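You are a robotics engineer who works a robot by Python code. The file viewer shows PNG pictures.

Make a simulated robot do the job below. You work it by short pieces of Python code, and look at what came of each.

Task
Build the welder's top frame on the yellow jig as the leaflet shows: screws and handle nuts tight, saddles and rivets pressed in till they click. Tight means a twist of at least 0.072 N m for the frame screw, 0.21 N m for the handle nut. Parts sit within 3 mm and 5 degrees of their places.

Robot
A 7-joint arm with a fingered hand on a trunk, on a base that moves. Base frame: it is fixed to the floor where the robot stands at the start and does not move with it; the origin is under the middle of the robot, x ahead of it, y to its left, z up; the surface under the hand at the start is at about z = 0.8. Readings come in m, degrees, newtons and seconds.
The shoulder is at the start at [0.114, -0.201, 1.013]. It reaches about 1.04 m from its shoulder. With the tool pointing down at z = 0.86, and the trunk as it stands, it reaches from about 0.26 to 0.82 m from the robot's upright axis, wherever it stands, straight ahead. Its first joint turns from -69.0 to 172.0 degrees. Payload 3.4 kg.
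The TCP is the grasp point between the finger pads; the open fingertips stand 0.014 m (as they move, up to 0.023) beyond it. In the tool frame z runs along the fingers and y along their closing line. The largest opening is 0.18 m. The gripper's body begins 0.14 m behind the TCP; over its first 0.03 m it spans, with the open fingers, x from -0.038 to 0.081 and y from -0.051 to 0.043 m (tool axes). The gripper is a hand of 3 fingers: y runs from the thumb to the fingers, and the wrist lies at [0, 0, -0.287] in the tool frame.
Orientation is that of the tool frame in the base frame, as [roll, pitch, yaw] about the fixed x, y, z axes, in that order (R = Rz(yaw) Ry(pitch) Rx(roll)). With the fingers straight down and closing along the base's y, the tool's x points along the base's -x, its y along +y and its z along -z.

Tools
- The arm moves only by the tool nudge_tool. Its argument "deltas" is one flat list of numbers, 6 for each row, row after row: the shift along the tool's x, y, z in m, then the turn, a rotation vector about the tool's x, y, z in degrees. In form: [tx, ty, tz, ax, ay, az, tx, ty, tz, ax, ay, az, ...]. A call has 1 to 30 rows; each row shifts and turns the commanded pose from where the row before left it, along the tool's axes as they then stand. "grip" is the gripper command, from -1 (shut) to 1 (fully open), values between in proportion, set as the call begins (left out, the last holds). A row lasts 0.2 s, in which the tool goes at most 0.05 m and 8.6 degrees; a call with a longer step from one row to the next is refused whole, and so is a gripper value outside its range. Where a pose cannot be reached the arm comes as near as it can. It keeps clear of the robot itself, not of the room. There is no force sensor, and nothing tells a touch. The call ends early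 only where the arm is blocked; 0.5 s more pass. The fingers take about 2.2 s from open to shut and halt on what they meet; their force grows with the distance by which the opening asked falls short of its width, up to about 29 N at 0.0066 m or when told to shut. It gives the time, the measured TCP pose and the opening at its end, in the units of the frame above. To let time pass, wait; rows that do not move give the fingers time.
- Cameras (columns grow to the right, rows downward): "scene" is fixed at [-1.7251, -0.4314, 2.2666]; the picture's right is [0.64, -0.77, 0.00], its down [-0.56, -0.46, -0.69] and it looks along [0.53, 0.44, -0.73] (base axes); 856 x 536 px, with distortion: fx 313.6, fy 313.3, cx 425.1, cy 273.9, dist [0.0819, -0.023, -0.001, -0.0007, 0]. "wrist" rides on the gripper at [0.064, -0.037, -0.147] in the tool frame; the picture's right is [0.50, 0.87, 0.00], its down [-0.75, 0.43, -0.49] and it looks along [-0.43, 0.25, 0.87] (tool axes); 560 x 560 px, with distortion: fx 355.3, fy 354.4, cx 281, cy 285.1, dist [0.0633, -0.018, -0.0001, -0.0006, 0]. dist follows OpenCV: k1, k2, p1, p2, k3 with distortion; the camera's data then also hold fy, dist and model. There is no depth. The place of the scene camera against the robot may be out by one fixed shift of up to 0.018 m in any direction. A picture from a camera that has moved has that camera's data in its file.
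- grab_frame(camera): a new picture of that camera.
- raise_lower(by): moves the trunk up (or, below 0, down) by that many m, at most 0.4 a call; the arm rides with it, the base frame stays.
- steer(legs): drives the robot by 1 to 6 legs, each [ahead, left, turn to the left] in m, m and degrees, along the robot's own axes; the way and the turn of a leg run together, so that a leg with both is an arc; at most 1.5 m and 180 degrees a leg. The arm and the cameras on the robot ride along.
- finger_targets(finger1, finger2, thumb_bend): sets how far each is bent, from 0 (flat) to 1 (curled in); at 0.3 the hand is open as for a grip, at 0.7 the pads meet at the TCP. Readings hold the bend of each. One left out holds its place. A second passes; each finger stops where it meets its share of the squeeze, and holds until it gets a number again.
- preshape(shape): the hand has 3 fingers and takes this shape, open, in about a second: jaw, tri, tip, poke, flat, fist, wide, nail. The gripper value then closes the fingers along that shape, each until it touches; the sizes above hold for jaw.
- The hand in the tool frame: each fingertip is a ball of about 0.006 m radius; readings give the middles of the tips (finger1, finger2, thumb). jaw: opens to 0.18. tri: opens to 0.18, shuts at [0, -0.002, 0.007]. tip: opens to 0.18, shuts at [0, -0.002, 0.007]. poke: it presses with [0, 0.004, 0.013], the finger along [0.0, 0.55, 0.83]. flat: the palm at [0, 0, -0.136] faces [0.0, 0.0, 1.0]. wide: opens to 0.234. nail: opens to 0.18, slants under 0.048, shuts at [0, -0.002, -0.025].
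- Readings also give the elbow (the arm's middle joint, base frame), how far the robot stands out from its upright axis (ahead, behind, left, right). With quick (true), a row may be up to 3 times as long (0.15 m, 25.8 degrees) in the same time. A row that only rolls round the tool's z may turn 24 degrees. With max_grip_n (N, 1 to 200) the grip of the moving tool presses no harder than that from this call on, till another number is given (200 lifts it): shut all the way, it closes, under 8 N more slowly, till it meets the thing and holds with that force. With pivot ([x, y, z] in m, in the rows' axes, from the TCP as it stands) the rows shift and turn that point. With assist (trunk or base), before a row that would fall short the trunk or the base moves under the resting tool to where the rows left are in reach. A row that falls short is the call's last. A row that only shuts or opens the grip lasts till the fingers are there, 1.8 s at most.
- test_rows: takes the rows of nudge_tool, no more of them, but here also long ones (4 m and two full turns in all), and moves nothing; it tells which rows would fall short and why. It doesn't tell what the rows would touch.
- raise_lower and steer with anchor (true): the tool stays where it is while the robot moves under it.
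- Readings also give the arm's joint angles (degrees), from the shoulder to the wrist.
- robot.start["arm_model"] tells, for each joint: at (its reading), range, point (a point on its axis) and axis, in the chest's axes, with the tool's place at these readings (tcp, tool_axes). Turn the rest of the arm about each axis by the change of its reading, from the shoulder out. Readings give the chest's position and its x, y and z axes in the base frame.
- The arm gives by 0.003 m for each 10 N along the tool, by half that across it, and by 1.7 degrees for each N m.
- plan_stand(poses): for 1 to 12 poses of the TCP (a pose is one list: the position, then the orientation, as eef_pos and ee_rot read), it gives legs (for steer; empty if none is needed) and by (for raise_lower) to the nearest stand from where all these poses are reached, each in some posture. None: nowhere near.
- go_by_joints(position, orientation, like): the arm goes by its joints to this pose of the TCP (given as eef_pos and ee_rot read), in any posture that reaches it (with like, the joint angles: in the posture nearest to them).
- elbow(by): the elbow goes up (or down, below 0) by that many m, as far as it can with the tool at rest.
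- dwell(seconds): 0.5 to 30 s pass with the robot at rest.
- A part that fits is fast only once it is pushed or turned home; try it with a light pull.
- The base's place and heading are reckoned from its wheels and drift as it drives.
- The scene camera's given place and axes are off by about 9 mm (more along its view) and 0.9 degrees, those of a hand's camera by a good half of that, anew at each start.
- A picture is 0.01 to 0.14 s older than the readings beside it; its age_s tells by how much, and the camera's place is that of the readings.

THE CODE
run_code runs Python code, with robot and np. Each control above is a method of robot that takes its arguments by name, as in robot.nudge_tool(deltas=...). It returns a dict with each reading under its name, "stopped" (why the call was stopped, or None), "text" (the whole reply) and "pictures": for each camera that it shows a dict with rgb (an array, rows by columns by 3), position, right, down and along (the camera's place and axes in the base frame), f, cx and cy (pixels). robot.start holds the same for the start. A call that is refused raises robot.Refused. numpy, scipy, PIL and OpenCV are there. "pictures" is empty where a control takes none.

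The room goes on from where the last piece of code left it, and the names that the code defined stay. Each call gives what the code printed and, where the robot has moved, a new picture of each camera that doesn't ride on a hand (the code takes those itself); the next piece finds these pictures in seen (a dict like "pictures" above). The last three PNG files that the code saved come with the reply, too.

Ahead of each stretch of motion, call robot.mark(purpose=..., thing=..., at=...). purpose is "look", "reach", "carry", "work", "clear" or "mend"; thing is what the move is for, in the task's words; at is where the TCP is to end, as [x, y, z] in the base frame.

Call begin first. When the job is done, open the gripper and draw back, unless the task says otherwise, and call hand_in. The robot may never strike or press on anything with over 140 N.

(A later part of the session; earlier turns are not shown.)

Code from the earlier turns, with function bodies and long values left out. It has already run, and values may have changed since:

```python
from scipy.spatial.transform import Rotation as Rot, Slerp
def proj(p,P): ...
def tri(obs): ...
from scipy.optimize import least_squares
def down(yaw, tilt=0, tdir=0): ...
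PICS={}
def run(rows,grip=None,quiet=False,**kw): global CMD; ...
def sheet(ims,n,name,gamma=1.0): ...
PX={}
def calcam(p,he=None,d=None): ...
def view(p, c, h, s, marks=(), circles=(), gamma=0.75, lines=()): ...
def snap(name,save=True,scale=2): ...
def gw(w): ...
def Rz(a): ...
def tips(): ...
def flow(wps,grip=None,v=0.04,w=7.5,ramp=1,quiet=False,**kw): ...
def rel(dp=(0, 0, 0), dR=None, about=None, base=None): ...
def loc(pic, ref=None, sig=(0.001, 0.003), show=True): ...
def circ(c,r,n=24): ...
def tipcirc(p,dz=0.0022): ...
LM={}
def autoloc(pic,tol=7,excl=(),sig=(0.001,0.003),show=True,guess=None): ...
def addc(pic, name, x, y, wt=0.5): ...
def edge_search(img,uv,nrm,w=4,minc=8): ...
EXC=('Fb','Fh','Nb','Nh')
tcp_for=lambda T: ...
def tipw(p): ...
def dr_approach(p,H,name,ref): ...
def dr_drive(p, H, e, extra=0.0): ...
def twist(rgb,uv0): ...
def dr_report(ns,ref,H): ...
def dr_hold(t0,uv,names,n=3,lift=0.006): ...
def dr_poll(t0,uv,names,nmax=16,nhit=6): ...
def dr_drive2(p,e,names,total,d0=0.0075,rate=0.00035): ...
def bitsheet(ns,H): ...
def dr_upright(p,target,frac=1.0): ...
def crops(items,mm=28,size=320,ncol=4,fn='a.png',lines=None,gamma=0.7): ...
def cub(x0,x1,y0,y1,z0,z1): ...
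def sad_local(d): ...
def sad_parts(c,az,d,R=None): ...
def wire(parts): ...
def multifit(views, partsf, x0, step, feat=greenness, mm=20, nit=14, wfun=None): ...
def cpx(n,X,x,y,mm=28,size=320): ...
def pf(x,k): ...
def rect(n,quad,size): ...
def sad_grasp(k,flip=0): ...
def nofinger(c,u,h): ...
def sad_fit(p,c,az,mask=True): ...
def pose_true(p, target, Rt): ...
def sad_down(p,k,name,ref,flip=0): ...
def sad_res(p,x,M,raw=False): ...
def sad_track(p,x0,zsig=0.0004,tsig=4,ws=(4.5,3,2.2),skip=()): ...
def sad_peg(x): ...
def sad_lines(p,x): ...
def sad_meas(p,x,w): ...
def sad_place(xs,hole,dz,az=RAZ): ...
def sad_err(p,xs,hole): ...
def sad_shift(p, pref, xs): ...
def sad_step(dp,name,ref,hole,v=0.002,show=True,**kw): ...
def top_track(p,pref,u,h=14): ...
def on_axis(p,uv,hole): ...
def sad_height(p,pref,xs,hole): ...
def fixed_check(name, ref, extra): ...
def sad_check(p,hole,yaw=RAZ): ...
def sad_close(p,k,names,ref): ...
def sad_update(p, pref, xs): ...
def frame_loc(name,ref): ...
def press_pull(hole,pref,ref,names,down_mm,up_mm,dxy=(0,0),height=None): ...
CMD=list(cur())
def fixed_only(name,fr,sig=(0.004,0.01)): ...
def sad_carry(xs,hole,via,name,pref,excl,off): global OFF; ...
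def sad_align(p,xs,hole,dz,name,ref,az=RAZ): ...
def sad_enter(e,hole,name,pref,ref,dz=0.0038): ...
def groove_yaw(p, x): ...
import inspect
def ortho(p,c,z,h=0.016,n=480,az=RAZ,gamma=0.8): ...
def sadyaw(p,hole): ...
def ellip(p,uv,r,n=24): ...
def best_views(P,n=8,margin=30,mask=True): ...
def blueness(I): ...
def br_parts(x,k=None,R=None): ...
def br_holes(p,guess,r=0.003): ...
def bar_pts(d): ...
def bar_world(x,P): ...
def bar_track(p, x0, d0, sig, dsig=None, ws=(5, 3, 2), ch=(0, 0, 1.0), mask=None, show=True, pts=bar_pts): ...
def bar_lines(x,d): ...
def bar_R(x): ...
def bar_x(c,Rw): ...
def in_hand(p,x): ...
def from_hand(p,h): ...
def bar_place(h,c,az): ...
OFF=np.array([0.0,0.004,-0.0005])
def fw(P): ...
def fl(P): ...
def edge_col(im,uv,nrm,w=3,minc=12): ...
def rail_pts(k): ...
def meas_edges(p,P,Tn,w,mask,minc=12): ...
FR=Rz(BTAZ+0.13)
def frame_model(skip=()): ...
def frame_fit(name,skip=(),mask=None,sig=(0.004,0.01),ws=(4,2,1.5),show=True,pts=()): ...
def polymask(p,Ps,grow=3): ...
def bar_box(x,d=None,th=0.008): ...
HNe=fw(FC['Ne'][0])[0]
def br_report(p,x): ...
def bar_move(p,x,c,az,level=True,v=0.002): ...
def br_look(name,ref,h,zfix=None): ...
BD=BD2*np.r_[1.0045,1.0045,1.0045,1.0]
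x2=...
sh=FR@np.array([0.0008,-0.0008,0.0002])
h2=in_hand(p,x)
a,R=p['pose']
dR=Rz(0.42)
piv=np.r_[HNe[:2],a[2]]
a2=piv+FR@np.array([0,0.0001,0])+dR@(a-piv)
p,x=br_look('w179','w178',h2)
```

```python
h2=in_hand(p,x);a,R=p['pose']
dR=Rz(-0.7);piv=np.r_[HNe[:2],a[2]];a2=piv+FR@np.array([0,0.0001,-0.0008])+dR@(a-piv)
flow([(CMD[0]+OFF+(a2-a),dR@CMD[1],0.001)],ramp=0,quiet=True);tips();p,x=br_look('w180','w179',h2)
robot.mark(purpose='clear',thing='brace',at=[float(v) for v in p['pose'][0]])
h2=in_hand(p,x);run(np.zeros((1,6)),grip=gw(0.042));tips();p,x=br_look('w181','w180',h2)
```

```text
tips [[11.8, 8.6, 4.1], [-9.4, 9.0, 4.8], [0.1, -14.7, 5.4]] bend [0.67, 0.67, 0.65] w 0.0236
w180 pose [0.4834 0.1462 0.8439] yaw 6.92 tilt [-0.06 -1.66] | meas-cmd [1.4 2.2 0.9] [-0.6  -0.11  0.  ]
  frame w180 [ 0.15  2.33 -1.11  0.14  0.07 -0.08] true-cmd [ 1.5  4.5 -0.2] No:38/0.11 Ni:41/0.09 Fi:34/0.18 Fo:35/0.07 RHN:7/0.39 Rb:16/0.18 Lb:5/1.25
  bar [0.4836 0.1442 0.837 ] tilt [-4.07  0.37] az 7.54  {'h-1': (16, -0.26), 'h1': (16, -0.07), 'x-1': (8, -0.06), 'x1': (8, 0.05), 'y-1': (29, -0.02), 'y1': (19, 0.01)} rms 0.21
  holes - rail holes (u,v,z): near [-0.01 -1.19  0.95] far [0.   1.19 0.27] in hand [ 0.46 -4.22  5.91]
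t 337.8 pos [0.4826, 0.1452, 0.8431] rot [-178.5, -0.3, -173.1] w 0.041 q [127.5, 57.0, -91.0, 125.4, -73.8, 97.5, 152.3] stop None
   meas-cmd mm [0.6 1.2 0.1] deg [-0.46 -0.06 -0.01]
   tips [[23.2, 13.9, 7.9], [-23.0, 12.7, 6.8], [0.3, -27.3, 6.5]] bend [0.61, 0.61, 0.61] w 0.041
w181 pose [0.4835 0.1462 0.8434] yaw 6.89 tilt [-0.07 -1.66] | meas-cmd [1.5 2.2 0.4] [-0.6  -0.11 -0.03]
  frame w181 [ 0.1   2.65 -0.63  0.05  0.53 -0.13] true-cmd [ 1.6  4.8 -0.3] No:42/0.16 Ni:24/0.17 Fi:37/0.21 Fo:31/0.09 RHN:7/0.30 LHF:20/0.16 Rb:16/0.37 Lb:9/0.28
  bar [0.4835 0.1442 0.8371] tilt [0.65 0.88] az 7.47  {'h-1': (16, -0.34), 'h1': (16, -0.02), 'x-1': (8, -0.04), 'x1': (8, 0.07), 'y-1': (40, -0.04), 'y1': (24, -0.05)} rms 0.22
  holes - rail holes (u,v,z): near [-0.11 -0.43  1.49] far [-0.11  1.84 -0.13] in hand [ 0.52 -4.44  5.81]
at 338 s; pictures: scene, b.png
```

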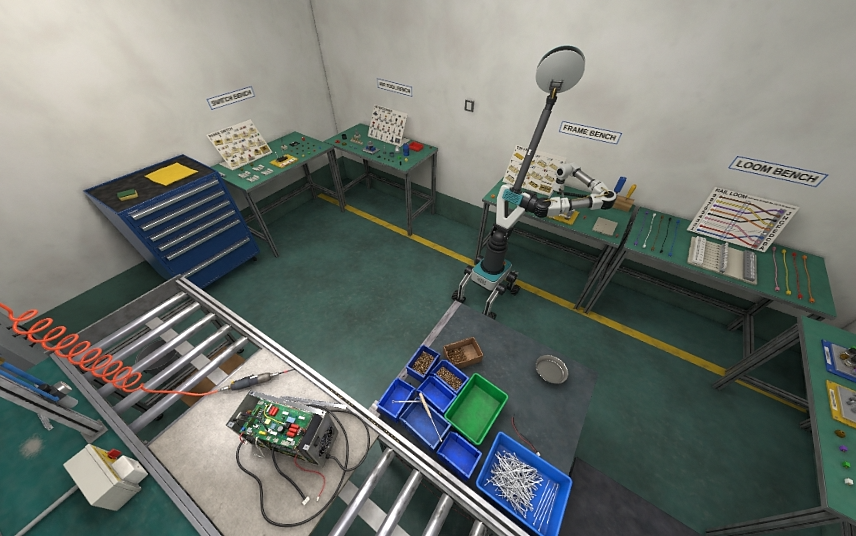

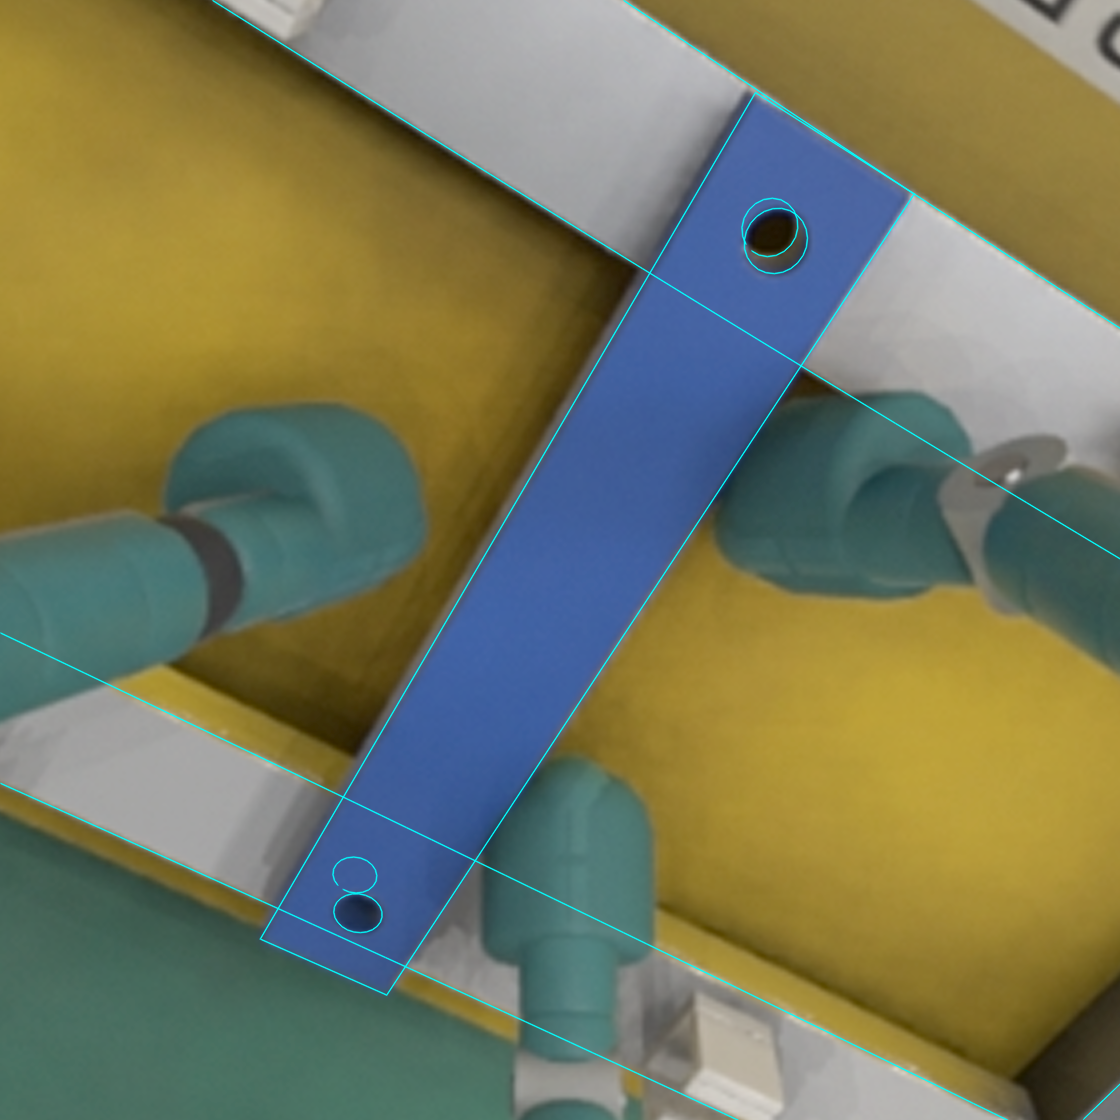

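```python
XB,_=bar_track(p,np.r_[x[:2],0.8366,0,0,x[5]],BD,[0.01,0.01,0.001,1e-3,1e-3,1],ch=(-0.8,-0.2,1.0));br_report(p,XB)
def oblique(P):
    out=[]
    for d,k,u,cal in best_views(P,200,margin=12):
        c=PICS[k].get('cal') or calcam(PICS[k]);v=np.array(P)-c['position'];out.append((round(float(np.degrees(np.arccos(-v[2]/np.linalg.norm(v))))),d,k,cal))
    return sorted(out,reverse=True)
o1=oblique(PX['v1']-[0,0,0.01]);print(o1)
o2=oblique(np.array([0.474,-0.345,0.81]));print(o2)
sel=[k for a_,d,k,cal in o1 if a_>25][:12]
sheet([view(PICS[k].get('cal') or calcam(PICS[k]),tuple(proj(PICS[k].get('cal') or calcam(PICS[k]),PX['v1']-[0,0,0.01])[0]),25,7) for k in sel],4,'a.png');print(sel)
```

```text
bar [0.4835 0.1443 0.8368] tilt [0.02 0.6 ] az 7.42  {'h-1': (16, -0.29), 'h1': (16, -0.03), 'x-1': (8, -0.04), 'x1': (8, 0.09), 'y-1': (40, -0.1), 'y1': (24, -0.17)} rms 0.22
  holes - rail holes (u,v,z): near [-0.06 -0.42  0.95] far [-0.04  1.76 -0.15] in hand [ 0.49 -4.38  6.09]
[(65, 0.381, 'w67', True), (65, 0.38, 'w65', True), (63, 0.36, 'w75', True), (63, 0.359, 'w73', True), (61, 0.392, 'w64', True), (60, 0.37, 'w72', True), (55, 0.39, 'w76', True), (54, 0.477, 'w84', True), (54, 0.279, 'w59', True), (54, 0.279, 'w58', True), (51, 0.291, 'w57', True), (47, 0.533, 'w87', True), (46, 0.528, 'w120', True), (44, 0.548, 'w125', True), (34, 0.227, 'w62', True), (34, 0.225, 'w63', True), (33, 0.23, 'w60', True), (33, 0.229, 'w61', True), (30, 0.237, 'w16', True), (30, 0.237, 'w15', True), (30, 0.224, 'w19', True), (29, 0.244, 'w14', True), (28, 0.233, 'w18', True), (28, 0.233, 'w17', True), (24, 0.403, 'w88', True), (22, 0.205, 'w54', True), (22, 0.201, 'w56', True), (22, 0.201, 'w55', True), (21, 0.209, 'w53', True), (18, 0.437, 'w0', True), (18, 0.17, 'w52', True), (18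, 0.169, 'w51', True), (18, 0.169, 'w50', True), (17, 0.419, 'w82', True), (17, 0.258, 'w148', True), (17, 0.258, 'w147', True), (16, 0.191, 'w49', True), (14, 0.326, 'w90', True), (14, 0.321, 'w93', True), (14, 0.321, 'w922', True), (14, 0.321, 'w921', True), (14, 0.321, 'w920', True), (14, 0.321, 'w91', True), (14, 0.32, 'w94', True), (14, 0.319, 'w95', True), (14, 0.317, 'w96', True), (14, 0.316, 'w99', False), (14, 0.316, 'w98', True), (14, 0.316, 'w97', True), (12, 0.347, 'w89', True), (8, 0.183, 'w153', False), (8, 0.168, 'w152', True), (8, 0.168, 'w151', True), (7, 0.192, 'w149', True), (7, 0.169, 'w150', True)]
[(22, 0.447, 'w0', True)]
['w67', 'w65', 'w75', 'w73', 'w64', 'w72', 'w76', 'w84', 'w59', 'w58', 'w57', 'w87']
at 338 s; pictures: a.png
```

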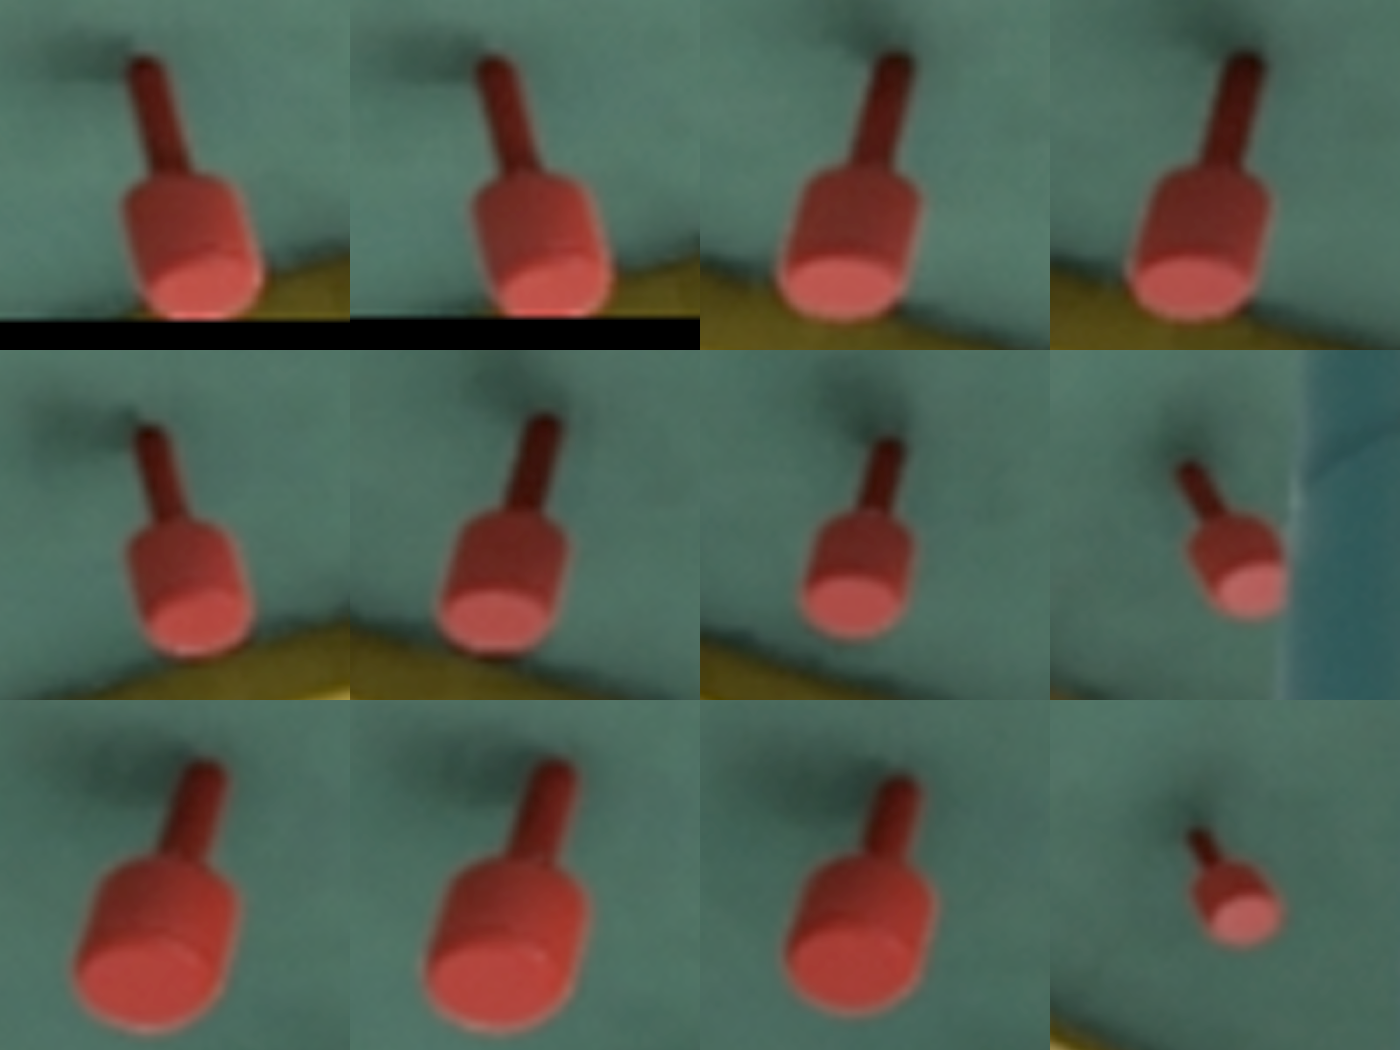

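```python
def redness(I):
    I=I+1.0;return np.clip((I[...,0]-I[...,1])/(I[...,0]+I[...,1])*2.2+0.35,0,1)
def redlin(I): return np.clip((I[...,0]-I[...,1]+25)/90,0,1)
def cylp(r,z0,z1,n=24): return np.vstack([circ([0,0,z0],r,n),circ([0,0,z1],r,n)])
def riv_local(d):
    rh,hh,rs,hs,ch=d   # origin: the shank's tip
    return [np.vstack([cylp(rh,hs,hs+hh-ch),cylp(rh-ch,hs,hs+hh)]),cylp(rs,0,hs+0.001)]
def riv_parts(c,d,R=None): return [np.array(c)+(P if R is None else P@R.T) for P in riv_local(d)]
ks=['w75','w73','w64','w72','w76','w59','w57','w62','w60','w15','w18','w55','w50','w147','w149','w151']
V=[(PICS[k]['cal'],i) for i,k in enumerate(ks)]
# every view gets its own small shift; the shape is shared
def fit_shape(V,c0,d0,feat):
    d=np.array(d0);cs=[np.array(c0,float) for v in V]
    for it in range(3):
        for i,(c,k) in enumerate(V):
            z,_=multifit([(c,k)],lambda z,k:riv_parts(cs[k]+z[0]*c['right']+z[1]*c['down'],d),[0,0],[2e-4,2e-4],feat=feat,mm=26,wfun=nofinger,nit=8);cs[i]=cs[i]+z[0]*c['right']+z[1]*c['down']
        dd,rms=multifit(V,lambda z,k:riv_parts(cs[k]+[0,0,z[4]],np.r_[z[:4],d[4]]),np.r_[d[:4],0],[1e-4,2e-4,1e-4,2e-4,2e-4],feat=feat,mm=26,wfun=nofinger,nit=6);d[:4]=dd[:4];cs=[c+[0,0,dd[4]] for c in cs];print(np.round(d*1000,2),rms)
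    return d,cs
RD,cs=fit_shape(V,[0.539,-0.0937,0.7995],[0.007,0.012,0.0025,0.015,0.0008],redness)
c1,e_=tri([(c,proj(c,cs[k]+[0,0,RD[1]+RD[3]])[0]) for c,k in V]);print('top',c1,np.round(np.abs(e_).max(1),1))
sheet([view(c,tuple(proj(c,cs[k]+[0,0,0.014])[0]),25,7,lines=[cs[k]+circ([0,0,z],r) for z,r in ((0,RD[2]),(RD[3],RD[0]),(RD[3]+RD[1]-RD[4],RD[0]),(RD[3]+RD[1],RD[0]-RD[4]))]) for c,k in V[:16]],4,'a.png')
```

```text
[ 6.93  9.7   2.45 14.08  0.8 ] 1.0233157961154178
[ 6.94  9.44  2.45 14.02  0.8 ] 0.9916319893722745
[ 6.94  9.43  2.44 14.02  0.8 ] 0.9923376296799988
top [ 0.5389 -0.0935  0.8229] [1.3 1.3 1.3 1.  0.7 0.1 0.1 0.8 0.8 5.  5.1 0.9 1.8 1.1 0.6 0.6]
at 338 s; pictures: a.png
```

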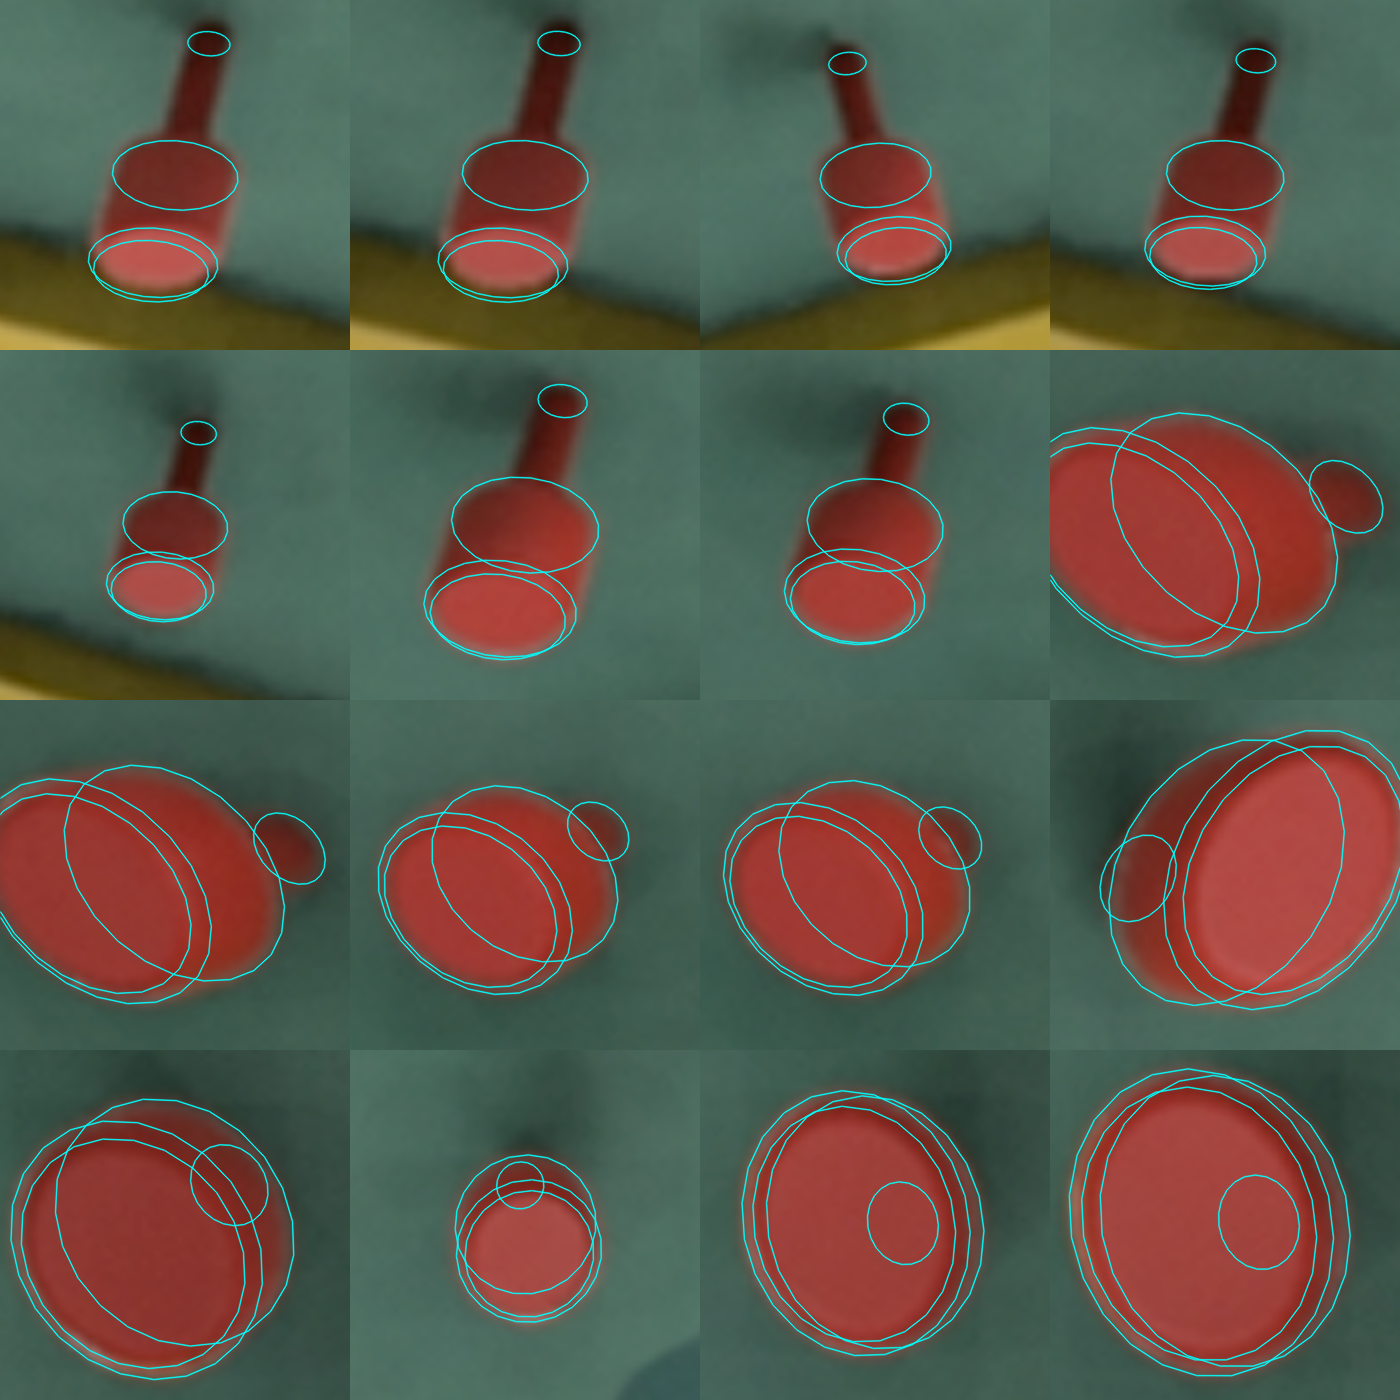

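```python
RD=np.array([0.007,0.0098,0.00248,0.014,0.001]);RH=RD[1]+RD[3];TZ=0.7995
V1=np.array([0.5389,-0.0935,TZ]);RO=np.array([0.00055,-0.0002,0.0298]);Rv=down(45)
Gv=V1-Rv@RO;robot.mark(purpose='reach',thing='rivet',at=[float(v) for v in Gv])
LM.pop('Fe',None);LM.pop('Ne',None)
p0,R0=rel((0,0,0.024));d0=p0-OFF;OFF=np.array([0.0003,0.002,-0.001])
wps=[(d0+OFF,R0,0.018),(np.array([0.525,0.085,0.90]),down(18),0.048),(np.array([0.56,0.0,0.905]),down(32),0.048),(Gv+[0.005,0.015,0.05],Rv,0.048),(Gv+[0,0,0.024],Rv,0.02)]
flow(wps,v=0.048,w=8,ramp=1)
p=snap('w182',False);p=autoloc('w182',tol=10,excl=EXC,sig=(0.004,0.008))
def riv_lines(c,R=None,d=None):
    d=RD if d is None else d;R=np.eye(3) if R is None else R
    return [np.array(c)+circ([0,0,z],r)@R.T for z,r in ((0,d[2]),(d[3],d[0]),(d[3]+d[1]-d[4],d[0]),(d[3]+d[1],d[0]-d[4]))]
view(p,(280,280),280,2,lines=riv_lines(V1)+[P for k,P,T_ in frame_model(('Ne','Fe'))],circles=tipcirc(p)).save('b.png')
```

```text
t 340.3 pos [0.54, -0.0939, 0.8546] rot [179.9, 0.2, -135.1] w 0.0415 q [122.2, 82.5, -85.1, 105.5, -83.3, 107.1, 69.1] stop None
   meas-cmd mm [1.2 1.1 0.3] deg [ 0.21 -0.07 -0.1 ]
w182 pose [ 0.5377 -0.0923  0.8541] yaw 44.94 tilt [0.24 0.04] | meas-cmd [-1.1  2.7 -0.2] [ 0.04 -0.24 -0.06]
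  loc w182 5 feat, med 0.23 corr [ 1.68  1.12 -0.5   0.44  0.38  0.25] true-cmd [ 0.6  3.8 -0.7] []
    ['RHF', 'RHN', 'C3', 'P7', 'P10']
at 340 s; pictures: scene, b.png
```

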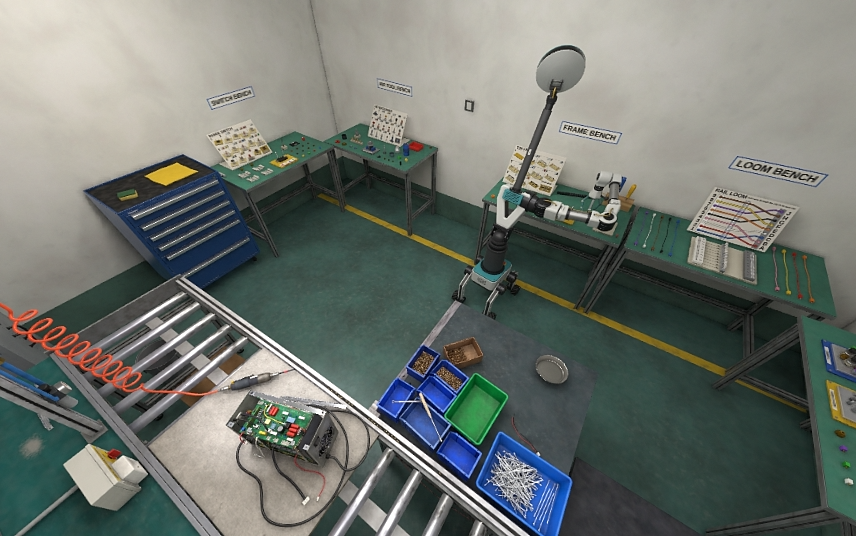

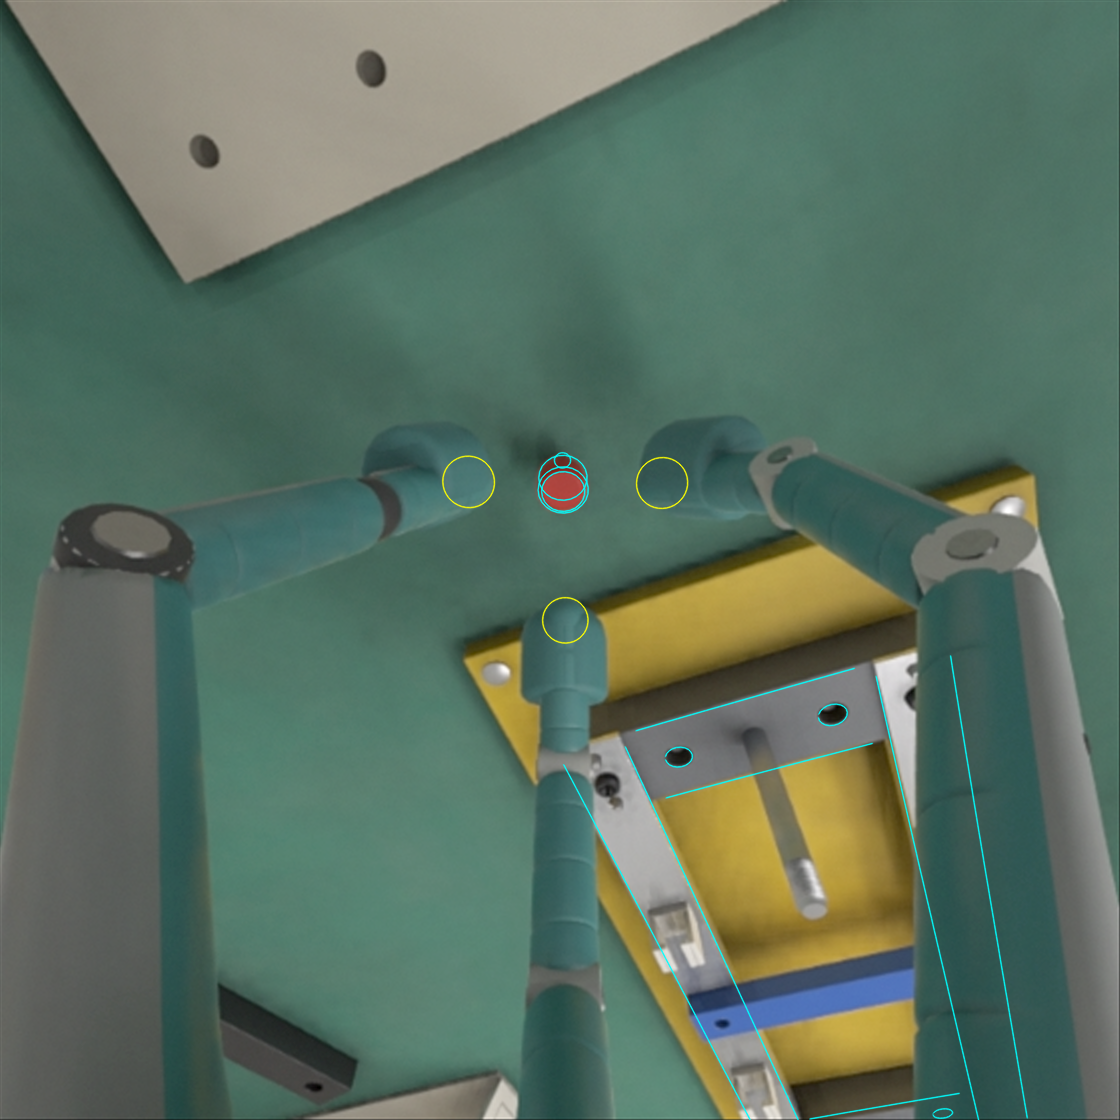

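```python
def riv_fit(p,c,show=True):
    z,rms=multifit([(p,0)],lambda z,k:riv_parts([z[0],z[1],c[2]],RD),c[:2],[2e-4,2e-4],feat=redness,mm=16,wfun=nofinger);c2=np.r_[z,c[2]];a,R=p['pose']
    if show: print('  rivet',np.round(c2,4),'in tool',np.round(R.T@(c2-a)*1000,2),'rms %.2f'%rms)
    return c2
addc('w182','Q2',187,283,wt=0.7);p=loc('w182',None,(0.004,0.006))
V1=riv_fit(p,V1);a,R=p['pose']
pp,RR=pose_true(p,V1-R@RO,R);flow([(pp+[0,0,0.010],RR,0.010),(pp,RR,0.005)],ramp=0,grip=gw(0.026),quiet=True);tips()
p=snap('w183',False);p=loc('w183','w182',(0.003,0.006));V1=riv_fit(p,V1);print(RO*1000)
sheet([view(p,(281,255),45,7,lines=riv_lines(V1),circles=tipcirc(p)),view(p,(281,255),45,7)],2,'a.png')
```

```text
loc w182 6 feat, med 0.42 corr [ 1.65  0.92 -0.55  0.56  0.26  0.22] true-cmd [ 0.5  3.6 -0.7] []
  rivet [ 0.5392 -0.0937  0.7995] in tool [ 2.14 -1.97 54.06] rms 0.38
   tips [[16.1, 9.6, 7.3], [-16.6, 9.3, 6.8], [-0.3, -19.0, 6.8]] bend [0.64, 0.64, 0.64] w 0.0265
w183 pose [ 0.5399 -0.095   0.8305] yaw 44.91 tilt [ 0.21 -0.08] | meas-cmd [0.9 2.1 0.5] [-0.08 -0.21 -0.09]
  loc w183 6 feat, med 0.15 corr [-0.11  2.17 -0.19  0.43  0.25  0.2 ] true-cmd [0.8 4.3 0.3] []
  rivet [ 0.5392 -0.0935  0.7995] in tool [ 1.   -0.22 30.79] rms 0.37
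[ 0.55 -0.2  29.8 ]
at 342 s; pictures: scene, a.png
```

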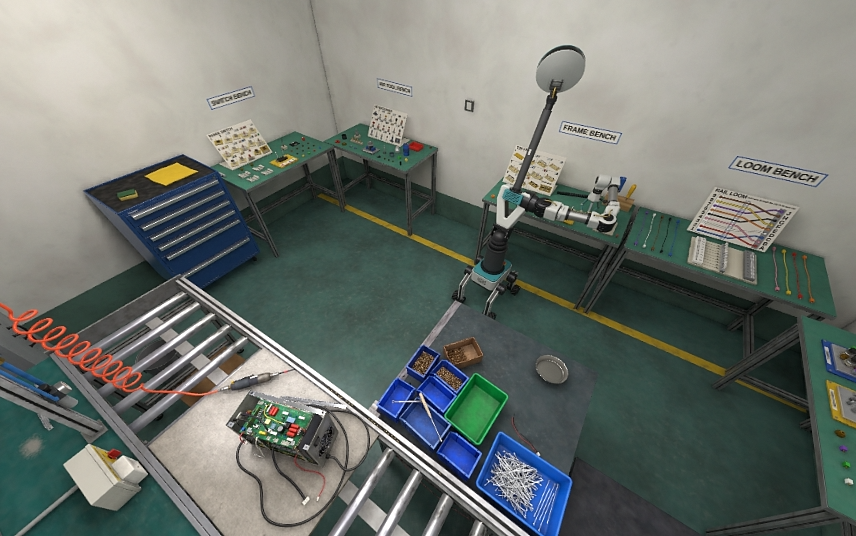

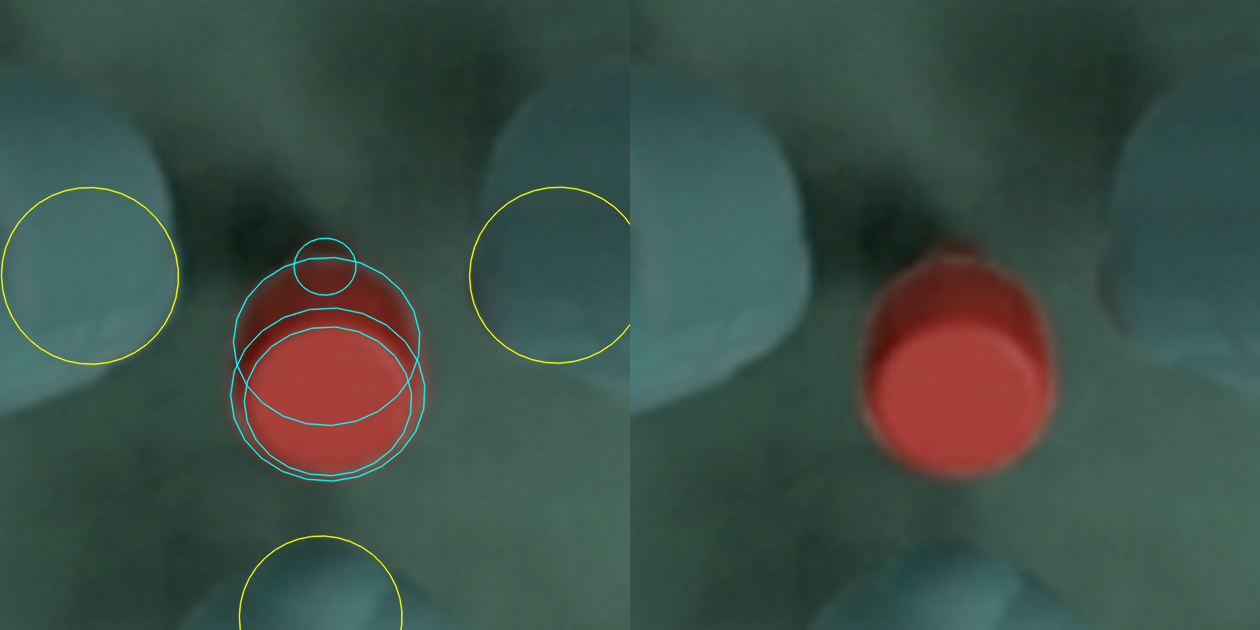

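```python
RO=np.array([0.00055,-0.0002,0.0286]);a,R=p['pose'];o=R.T@(V1-a)
pp,RR=rel(R@(o-RO));flow([(pp,RR,0.003)],ramp=0,quiet=True)
p=snap('w184',False);p=loc('w184','w182',(0.003,0.006));V1=riv_fit(p,V1);a,R=p['pose'];o=R.T@(V1-a)
if np.linalg.norm((o-RO)[:2])<0.0009 and abs(o[2]-RO[2])<0.0009:
    run(np.zeros((1,6)),grip=-1,max_grip_n=4);tips()
    p=snap('w185',False);p=loc('w185','w182',(0.003,0.006));riv_fit(p,V1)
sheet([view(p,(281,255),35,9,lines=riv_lines(V1),circles=tipcirc(p)),view(p,(281,255),35,9)],2,'a.png')
```

```text
w184 pose [ 0.5378 -0.0949  0.8286] yaw 44.87 tilt [ 0.19 -0.06] | meas-cmd [-0.9  2.6  0.8] [-0.06 -0.19 -0.12]
  loc w184 6 feat, med 0.14 corr [ 1.22  1.48 -0.33  0.35  0.25  0.22] true-cmd [0.4 4.  0.4] []
  rivet [ 0.5392 -0.0934  0.7995] in tool [-0.01 -0.21 28.77] rms 0.37
t 343.6 pos [0.5393, -0.0954, 0.828] rot [180.0, 0.2, -135.1] w 0.0116 q [119.6, 83.8, -86.0, 106.6, -84.7, 103.9, 68.5] stop None
   meas-cmd mm [0.6 2.  0.2] deg [ 0.14 -0.14 -0.1 ]
   tips [[7.4, 5.1, 6.9], [-10.4, 6.4, 7.0], [0.0, -12.8, 6.9]] bend [0.69, 0.67, 0.67] w 0.0116
w185 pose [ 0.538  -0.0952  0.8284] yaw 44.87 tilt [ 0.19 -0.06] | meas-cmd [-0.7  2.3  0.6] [-0.06 -0.19 -0.13]
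  loc w185 5 feat, med 0.11 corr [ 1.3   1.55 -0.35  0.37  0.26  0.21] true-cmd [0.6 3.8 0.2] []
  rivet [ 0.5411 -0.0939  0.7995] in tool [-0.95 -1.65 28.54] rms 0.06
at 344 s; pictures: scene, a.png
```

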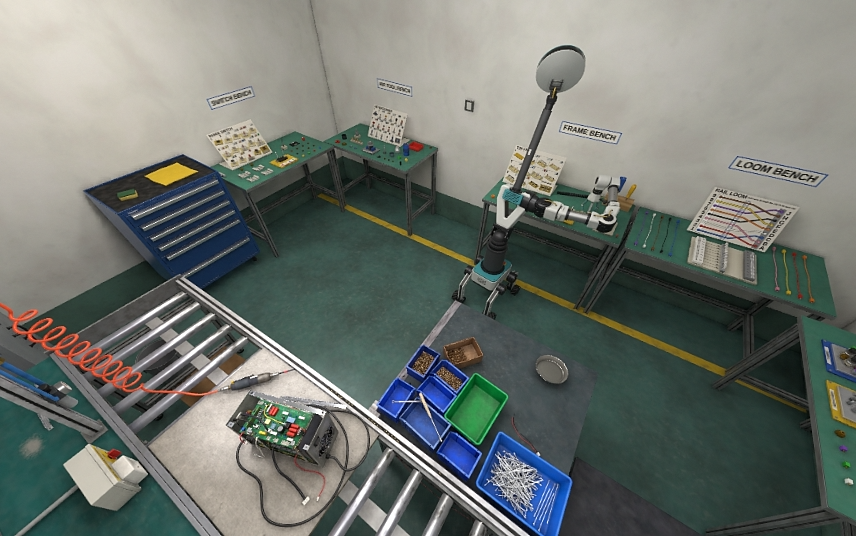

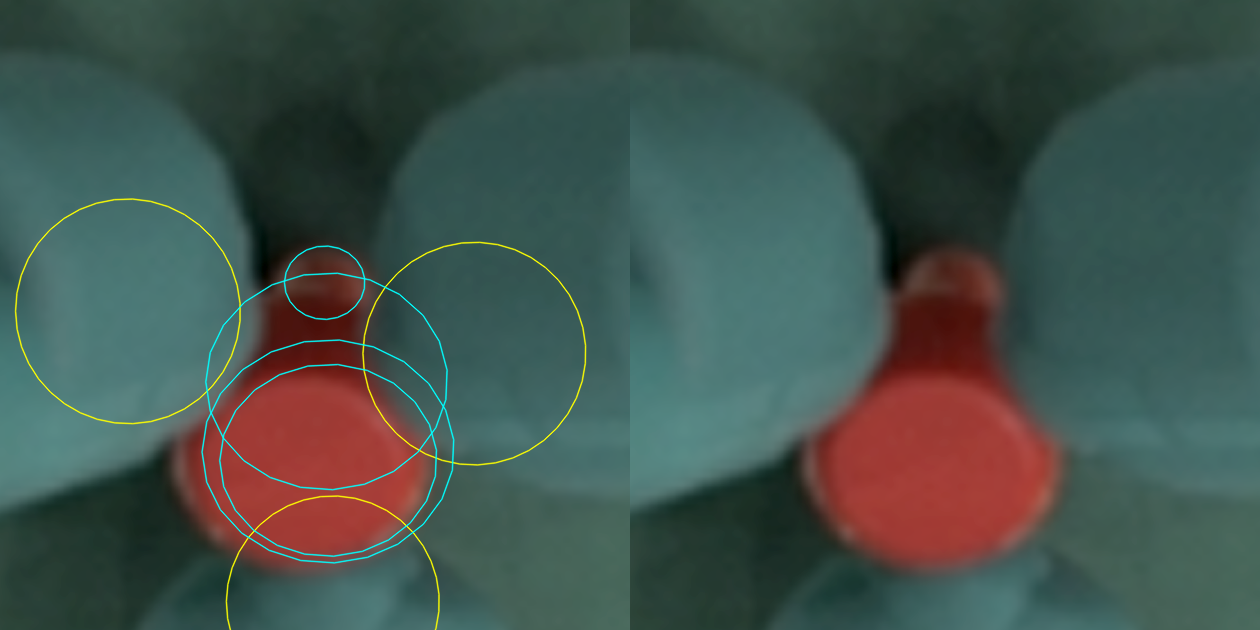

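```python
robot.mark(purpose='carry',thing='rivet',at=[0.535,0.151,0.868])
pp,RR=rel((0,0,0.016));flow([(pp,RR,0.008)],ramp=0,quiet=True);tips()
q=snap('w186',False);q=loc('w186','w182',(0.003,0.006))
sheet([view(c,(281,257),25,12) for c in (PICS['w184']['cal'],p,q)],3,'a.png')
```

```text
tips [[7.4, 5.1, 6.9], [-11.4, 7.3, 6.8], [0.0, -12.8, 6.9]] bend [0.69, 0.67, 0.67] w 0.0115
w186 pose [ 0.5386 -0.0961  0.8442] yaw 44.91 tilt [ 0.27 -0.03] | meas-cmd [-0.1  1.3  0.3] [-0.03 -0.27 -0.09]
  loc w186 5 feat, med 0.28 corr [ 0.74  2.43 -0.25  0.28  0.15  0.13] true-cmd [0.6 3.8 0.1] []
at 345 s; pictures: scene, a.png
```

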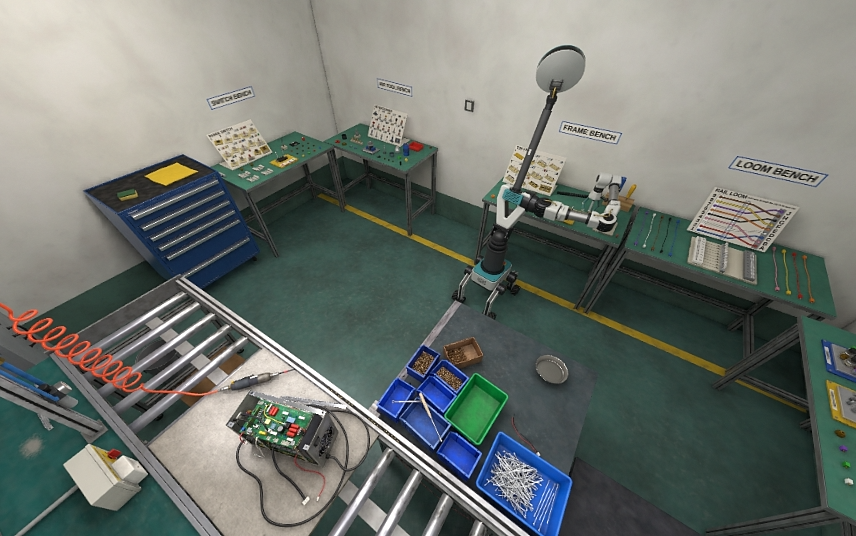

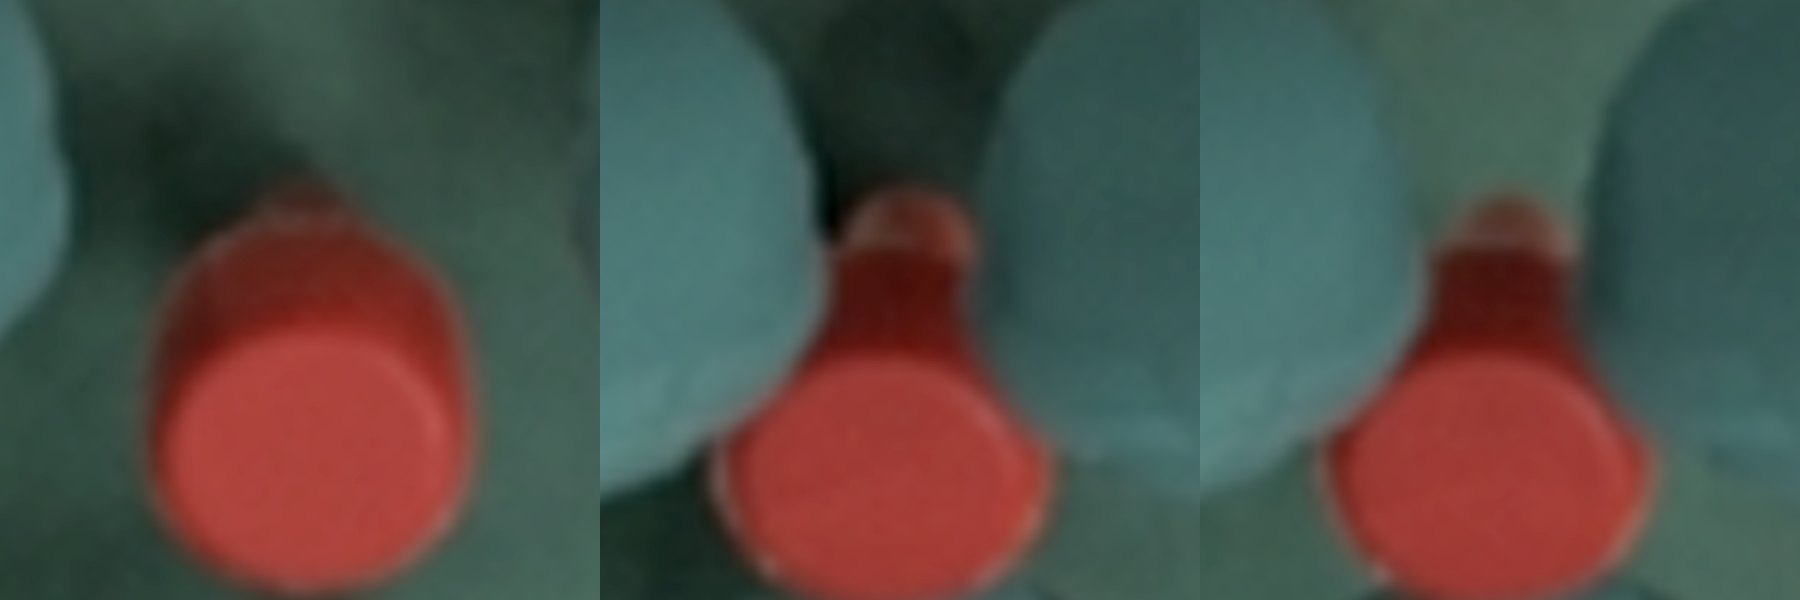

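```python
def riv_R(x): return Rot.from_rotvec([x[3],x[4],0]).as_matrix()@np.diag([1.,-1,-1])   # rivet axes in the tool frame
RARC={'near':(0.0070,0.0228,np.linspace(-100,100,25)),'top':(0.00635,0.0236,np.linspace(140,220,11)),'tip':(0.00245,0.0,np.linspace(125,235,9))}
def riv_arcs(x,k):
    r,z,t=RARC[k];t=np.radians(t-150);E=np.c_[np.cos(t),np.sin(t),0*t];return x[:3]+(r*E+[0,0,z])@riv_R(x).T,E@riv_R(x).T
def riv_track(p,x0,zsig=0.0001,tsig=5,ws=(4,2.5,2),use=('near','top','tip'),show=True):
    a,R=p['pose'];im=p['rgb'].astype(float);G={'near':im[...,0]-im[...,1],'top':im[...,0],'tip':im[...,0]-im[...,1]};x=np.array(x0,float)
    for w in ws:
        M=[]
        for k in use:
            P,E=riv_arcs(x,k);u=proj(p,a+P@R.T);t=proj(p,a+(P+np.cross(E,riv_R(x)[:,2])*1e-4)@R.T)-u;n=np.c_[t[:,1],-t[:,0]];n*=np.sign((n*(proj(p,a+(P+E*1e-4)@R.T)-u)).sum(1))[:,None];n/=np.linalg.norm(n,axis=1)[:,None]
            e,ok=edge_search(G[k],u,n,w,8);M.append((k,ok,e,n))
        res=lambda x:[((proj(p,a+riv_arcs(x,k)[0]@R.T)-e)*n).sum(1)[ok] for k,ok,e,n in M]
        x=least_squares(lambda x:np.r_[np.concatenate(res(x))/0.25,(x[2]-x0[2])/zsig,np.degrees(x[3:]-x0[3:])/tsig],x,x_scale=[0.001]*3+[0.03]*2,loss='soft_l1').x
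    if show: print('  rivet tip in tool',np.round(x[:3]*1000,2),'tilt',np.round(np.degrees(x[3:]),1),'top',np.round((x[:3]+riv_R(x)[:,2]*RH)*1000,2),{m[0]:(len(r),round(float(np.median(r)),2) if len(r) else None) for m,r in zip(M,res(x))})
    return x
def riv_draw(p,x):
    a,R=p['pose'];return [a+riv_arcs(x,k)[0]@R.T for k in RARC]
c=PICS['w184']['cal'];a,R=c['pose'];x0=np.r_[R.T@(V1-a),0,0];print(np.round(x0*1000,2),np.degrees(R.T@[0,0,-1.])[:2])
xa=riv_track(c,x0,tsig=0.01);xa2=riv_track(c,x0)
xb_=riv_track(p,np.r_[x0[:2],0.0285,-0.04,0.04]);xr=riv_track(q,xb_)
sheet([view(c_,(281,262),25,12,lines=riv_draw(c_,x_)) for c_,x_ in ((c,xa2),(p,xb_),(q,xr))],3,'a.png')
```

```text
[-0.01 -0.21 28.77  0.    0.  ] [ 0.1621 -0.2444]
  rivet tip in tool [-1.33  0.69 32.15] tilt [0. 0.] top [-1.33  0.69  8.35] {'near': (25, 0.41), 'top': (11, 0.4), 'tip': (9, 0.1)}
  rivet tip in tool [-1.43  0.67 32.4 ] tilt [0.3 0. ] top [-1.44  0.8   8.6 ] {'near': (25, 0.41), 'top': (11, 0.3), 'tip': (9, 0.14)}
  rivet tip in tool [-0.86  0.6  30.8 ] tilt [-1.4  3.8] top [-2.44  0.03  7.06] {'near': (25, 0.38), 'top': (11, 0.26), 'tip': (9, 0.27)}
  rivet tip in tool [-1.64  0.9  31.98] tilt [-1.2  2.8] top [-2.81  0.41  8.22] {'near': (25, 0.37), 'top': (11, 0.29), 'tip': (9, 0.17)}
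at 345 s; pictures: a.png
```

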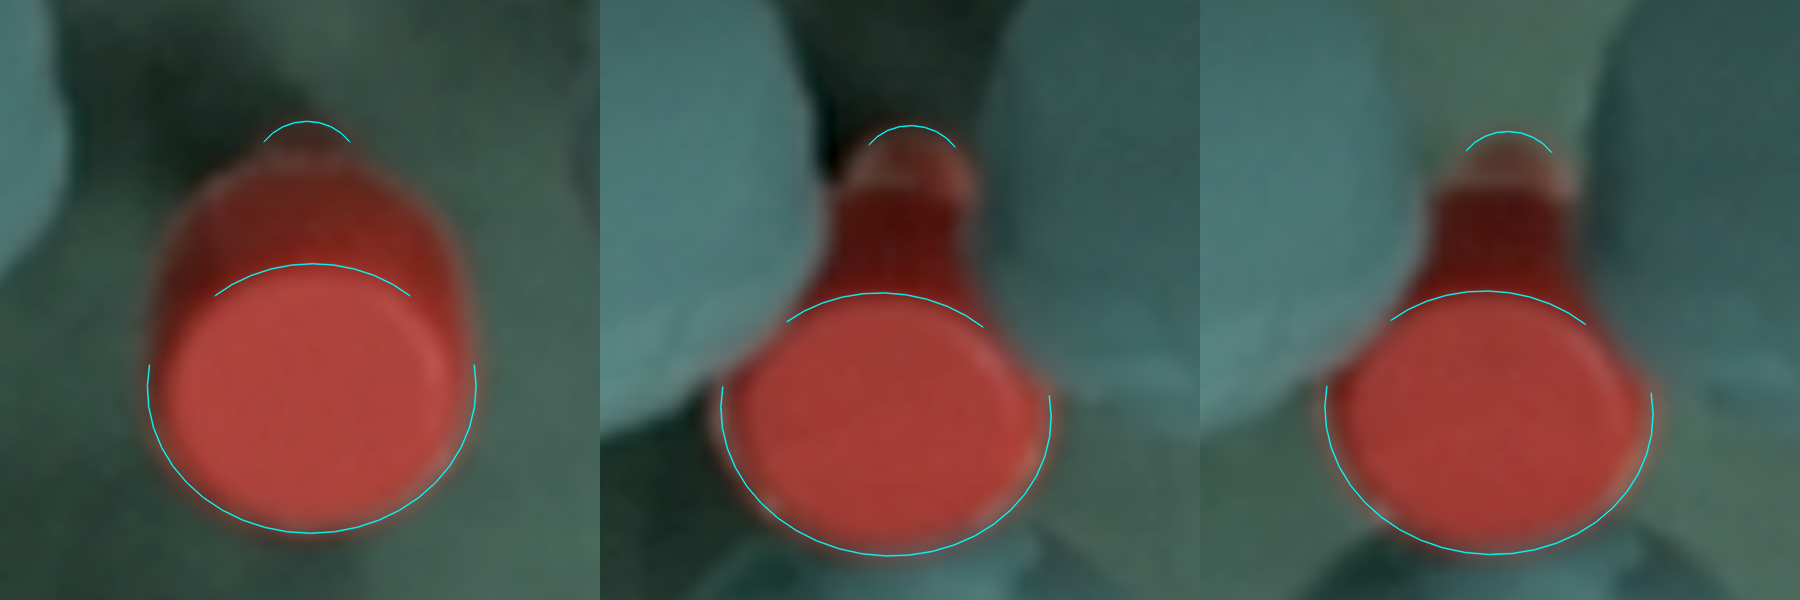

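```python
src=inspect.getsource(riv_track).replace("(x[2]-x0[2])/zsig","(x[2]-x0[2])/zsig*30").replace("zsig=0.0001","zsig=0.0003");exec(src)
RARC={'near':(0.00678,0.0228,np.linspace(-100,100,25)),'top':(0.00615,0.0236,np.linspace(140,220,11)),'tip':(0.00235,0.0,np.linspace(125,235,9))}
for nm in ('w183','w184'):
    c=PICS[nm]['cal'];a,R=c['pose'];x0=np.r_[R.T@(V1-a),0,0];print(np.round(x0*1000,2));xa=riv_track(c,x0,tsig=0.001);xa2=riv_track(c,x0)
xb_=riv_track(p,np.r_[x0[:2],0.0285,-0.02,0.05]);xr=riv_track(q,xb_)
sheet([view(c_,(281,262),25,12,lines=riv_draw(c_,x_)) for c_,x_ in ((c,xa2),(p,xb_),(q,xr))],3,'a.png')
```

```text
[ 0.96 -0.1  30.79  0.    0.  ]
  rivet tip in tool [ 1.11 -0.1  30.79] tilt [-0.  0.] top [ 1.11 -0.1   6.99] {'near': (25, 0.3), 'top': (11, 0.29), 'tip': (9, 0.1)}
  rivet tip in tool [ 1.14 -0.03 30.79] tilt [-0.2  0.1] top [ 1.11 -0.11  6.99] {'near': (25, 0.32), 'top': (11, 0.3), 'tip': (9, 0.2)}
[-0.01 -0.21 28.77  0.    0.  ]
  rivet tip in tool [ 0.14 -0.17 28.77] tilt [-0. -0.] top [ 0.14 -0.17  4.97] {'near': (25, 0.34), 'top': (11, 0.19), 'tip': (9, 0.28)}
  rivet tip in tool [ 0.   -0.19 28.77] tilt [ 0.  -0.4] top [ 0.17 -0.17  4.97] {'near': (25, 0.34), 'top': (11, 0.25), 'tip': (9, 0.14)}
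  rivet tip in tool [ 0.    0.02 28.5 ] tilt [-1.4  3.3] top [-1.37 -0.57  4.75] {'near': (25, 0.15), 'top': (11, 0.15), 'tip': (9, 0.14)}
  rivet tip in tool [-0.28  0.07 28.5 ] tilt [-1.4  2.3] top [-1.22 -0.51  4.73] {'near': (25, 0.22), 'top': (11, 0.25), 'tip': (9, 0.14)}
at 345 s; pictures: a.png
```

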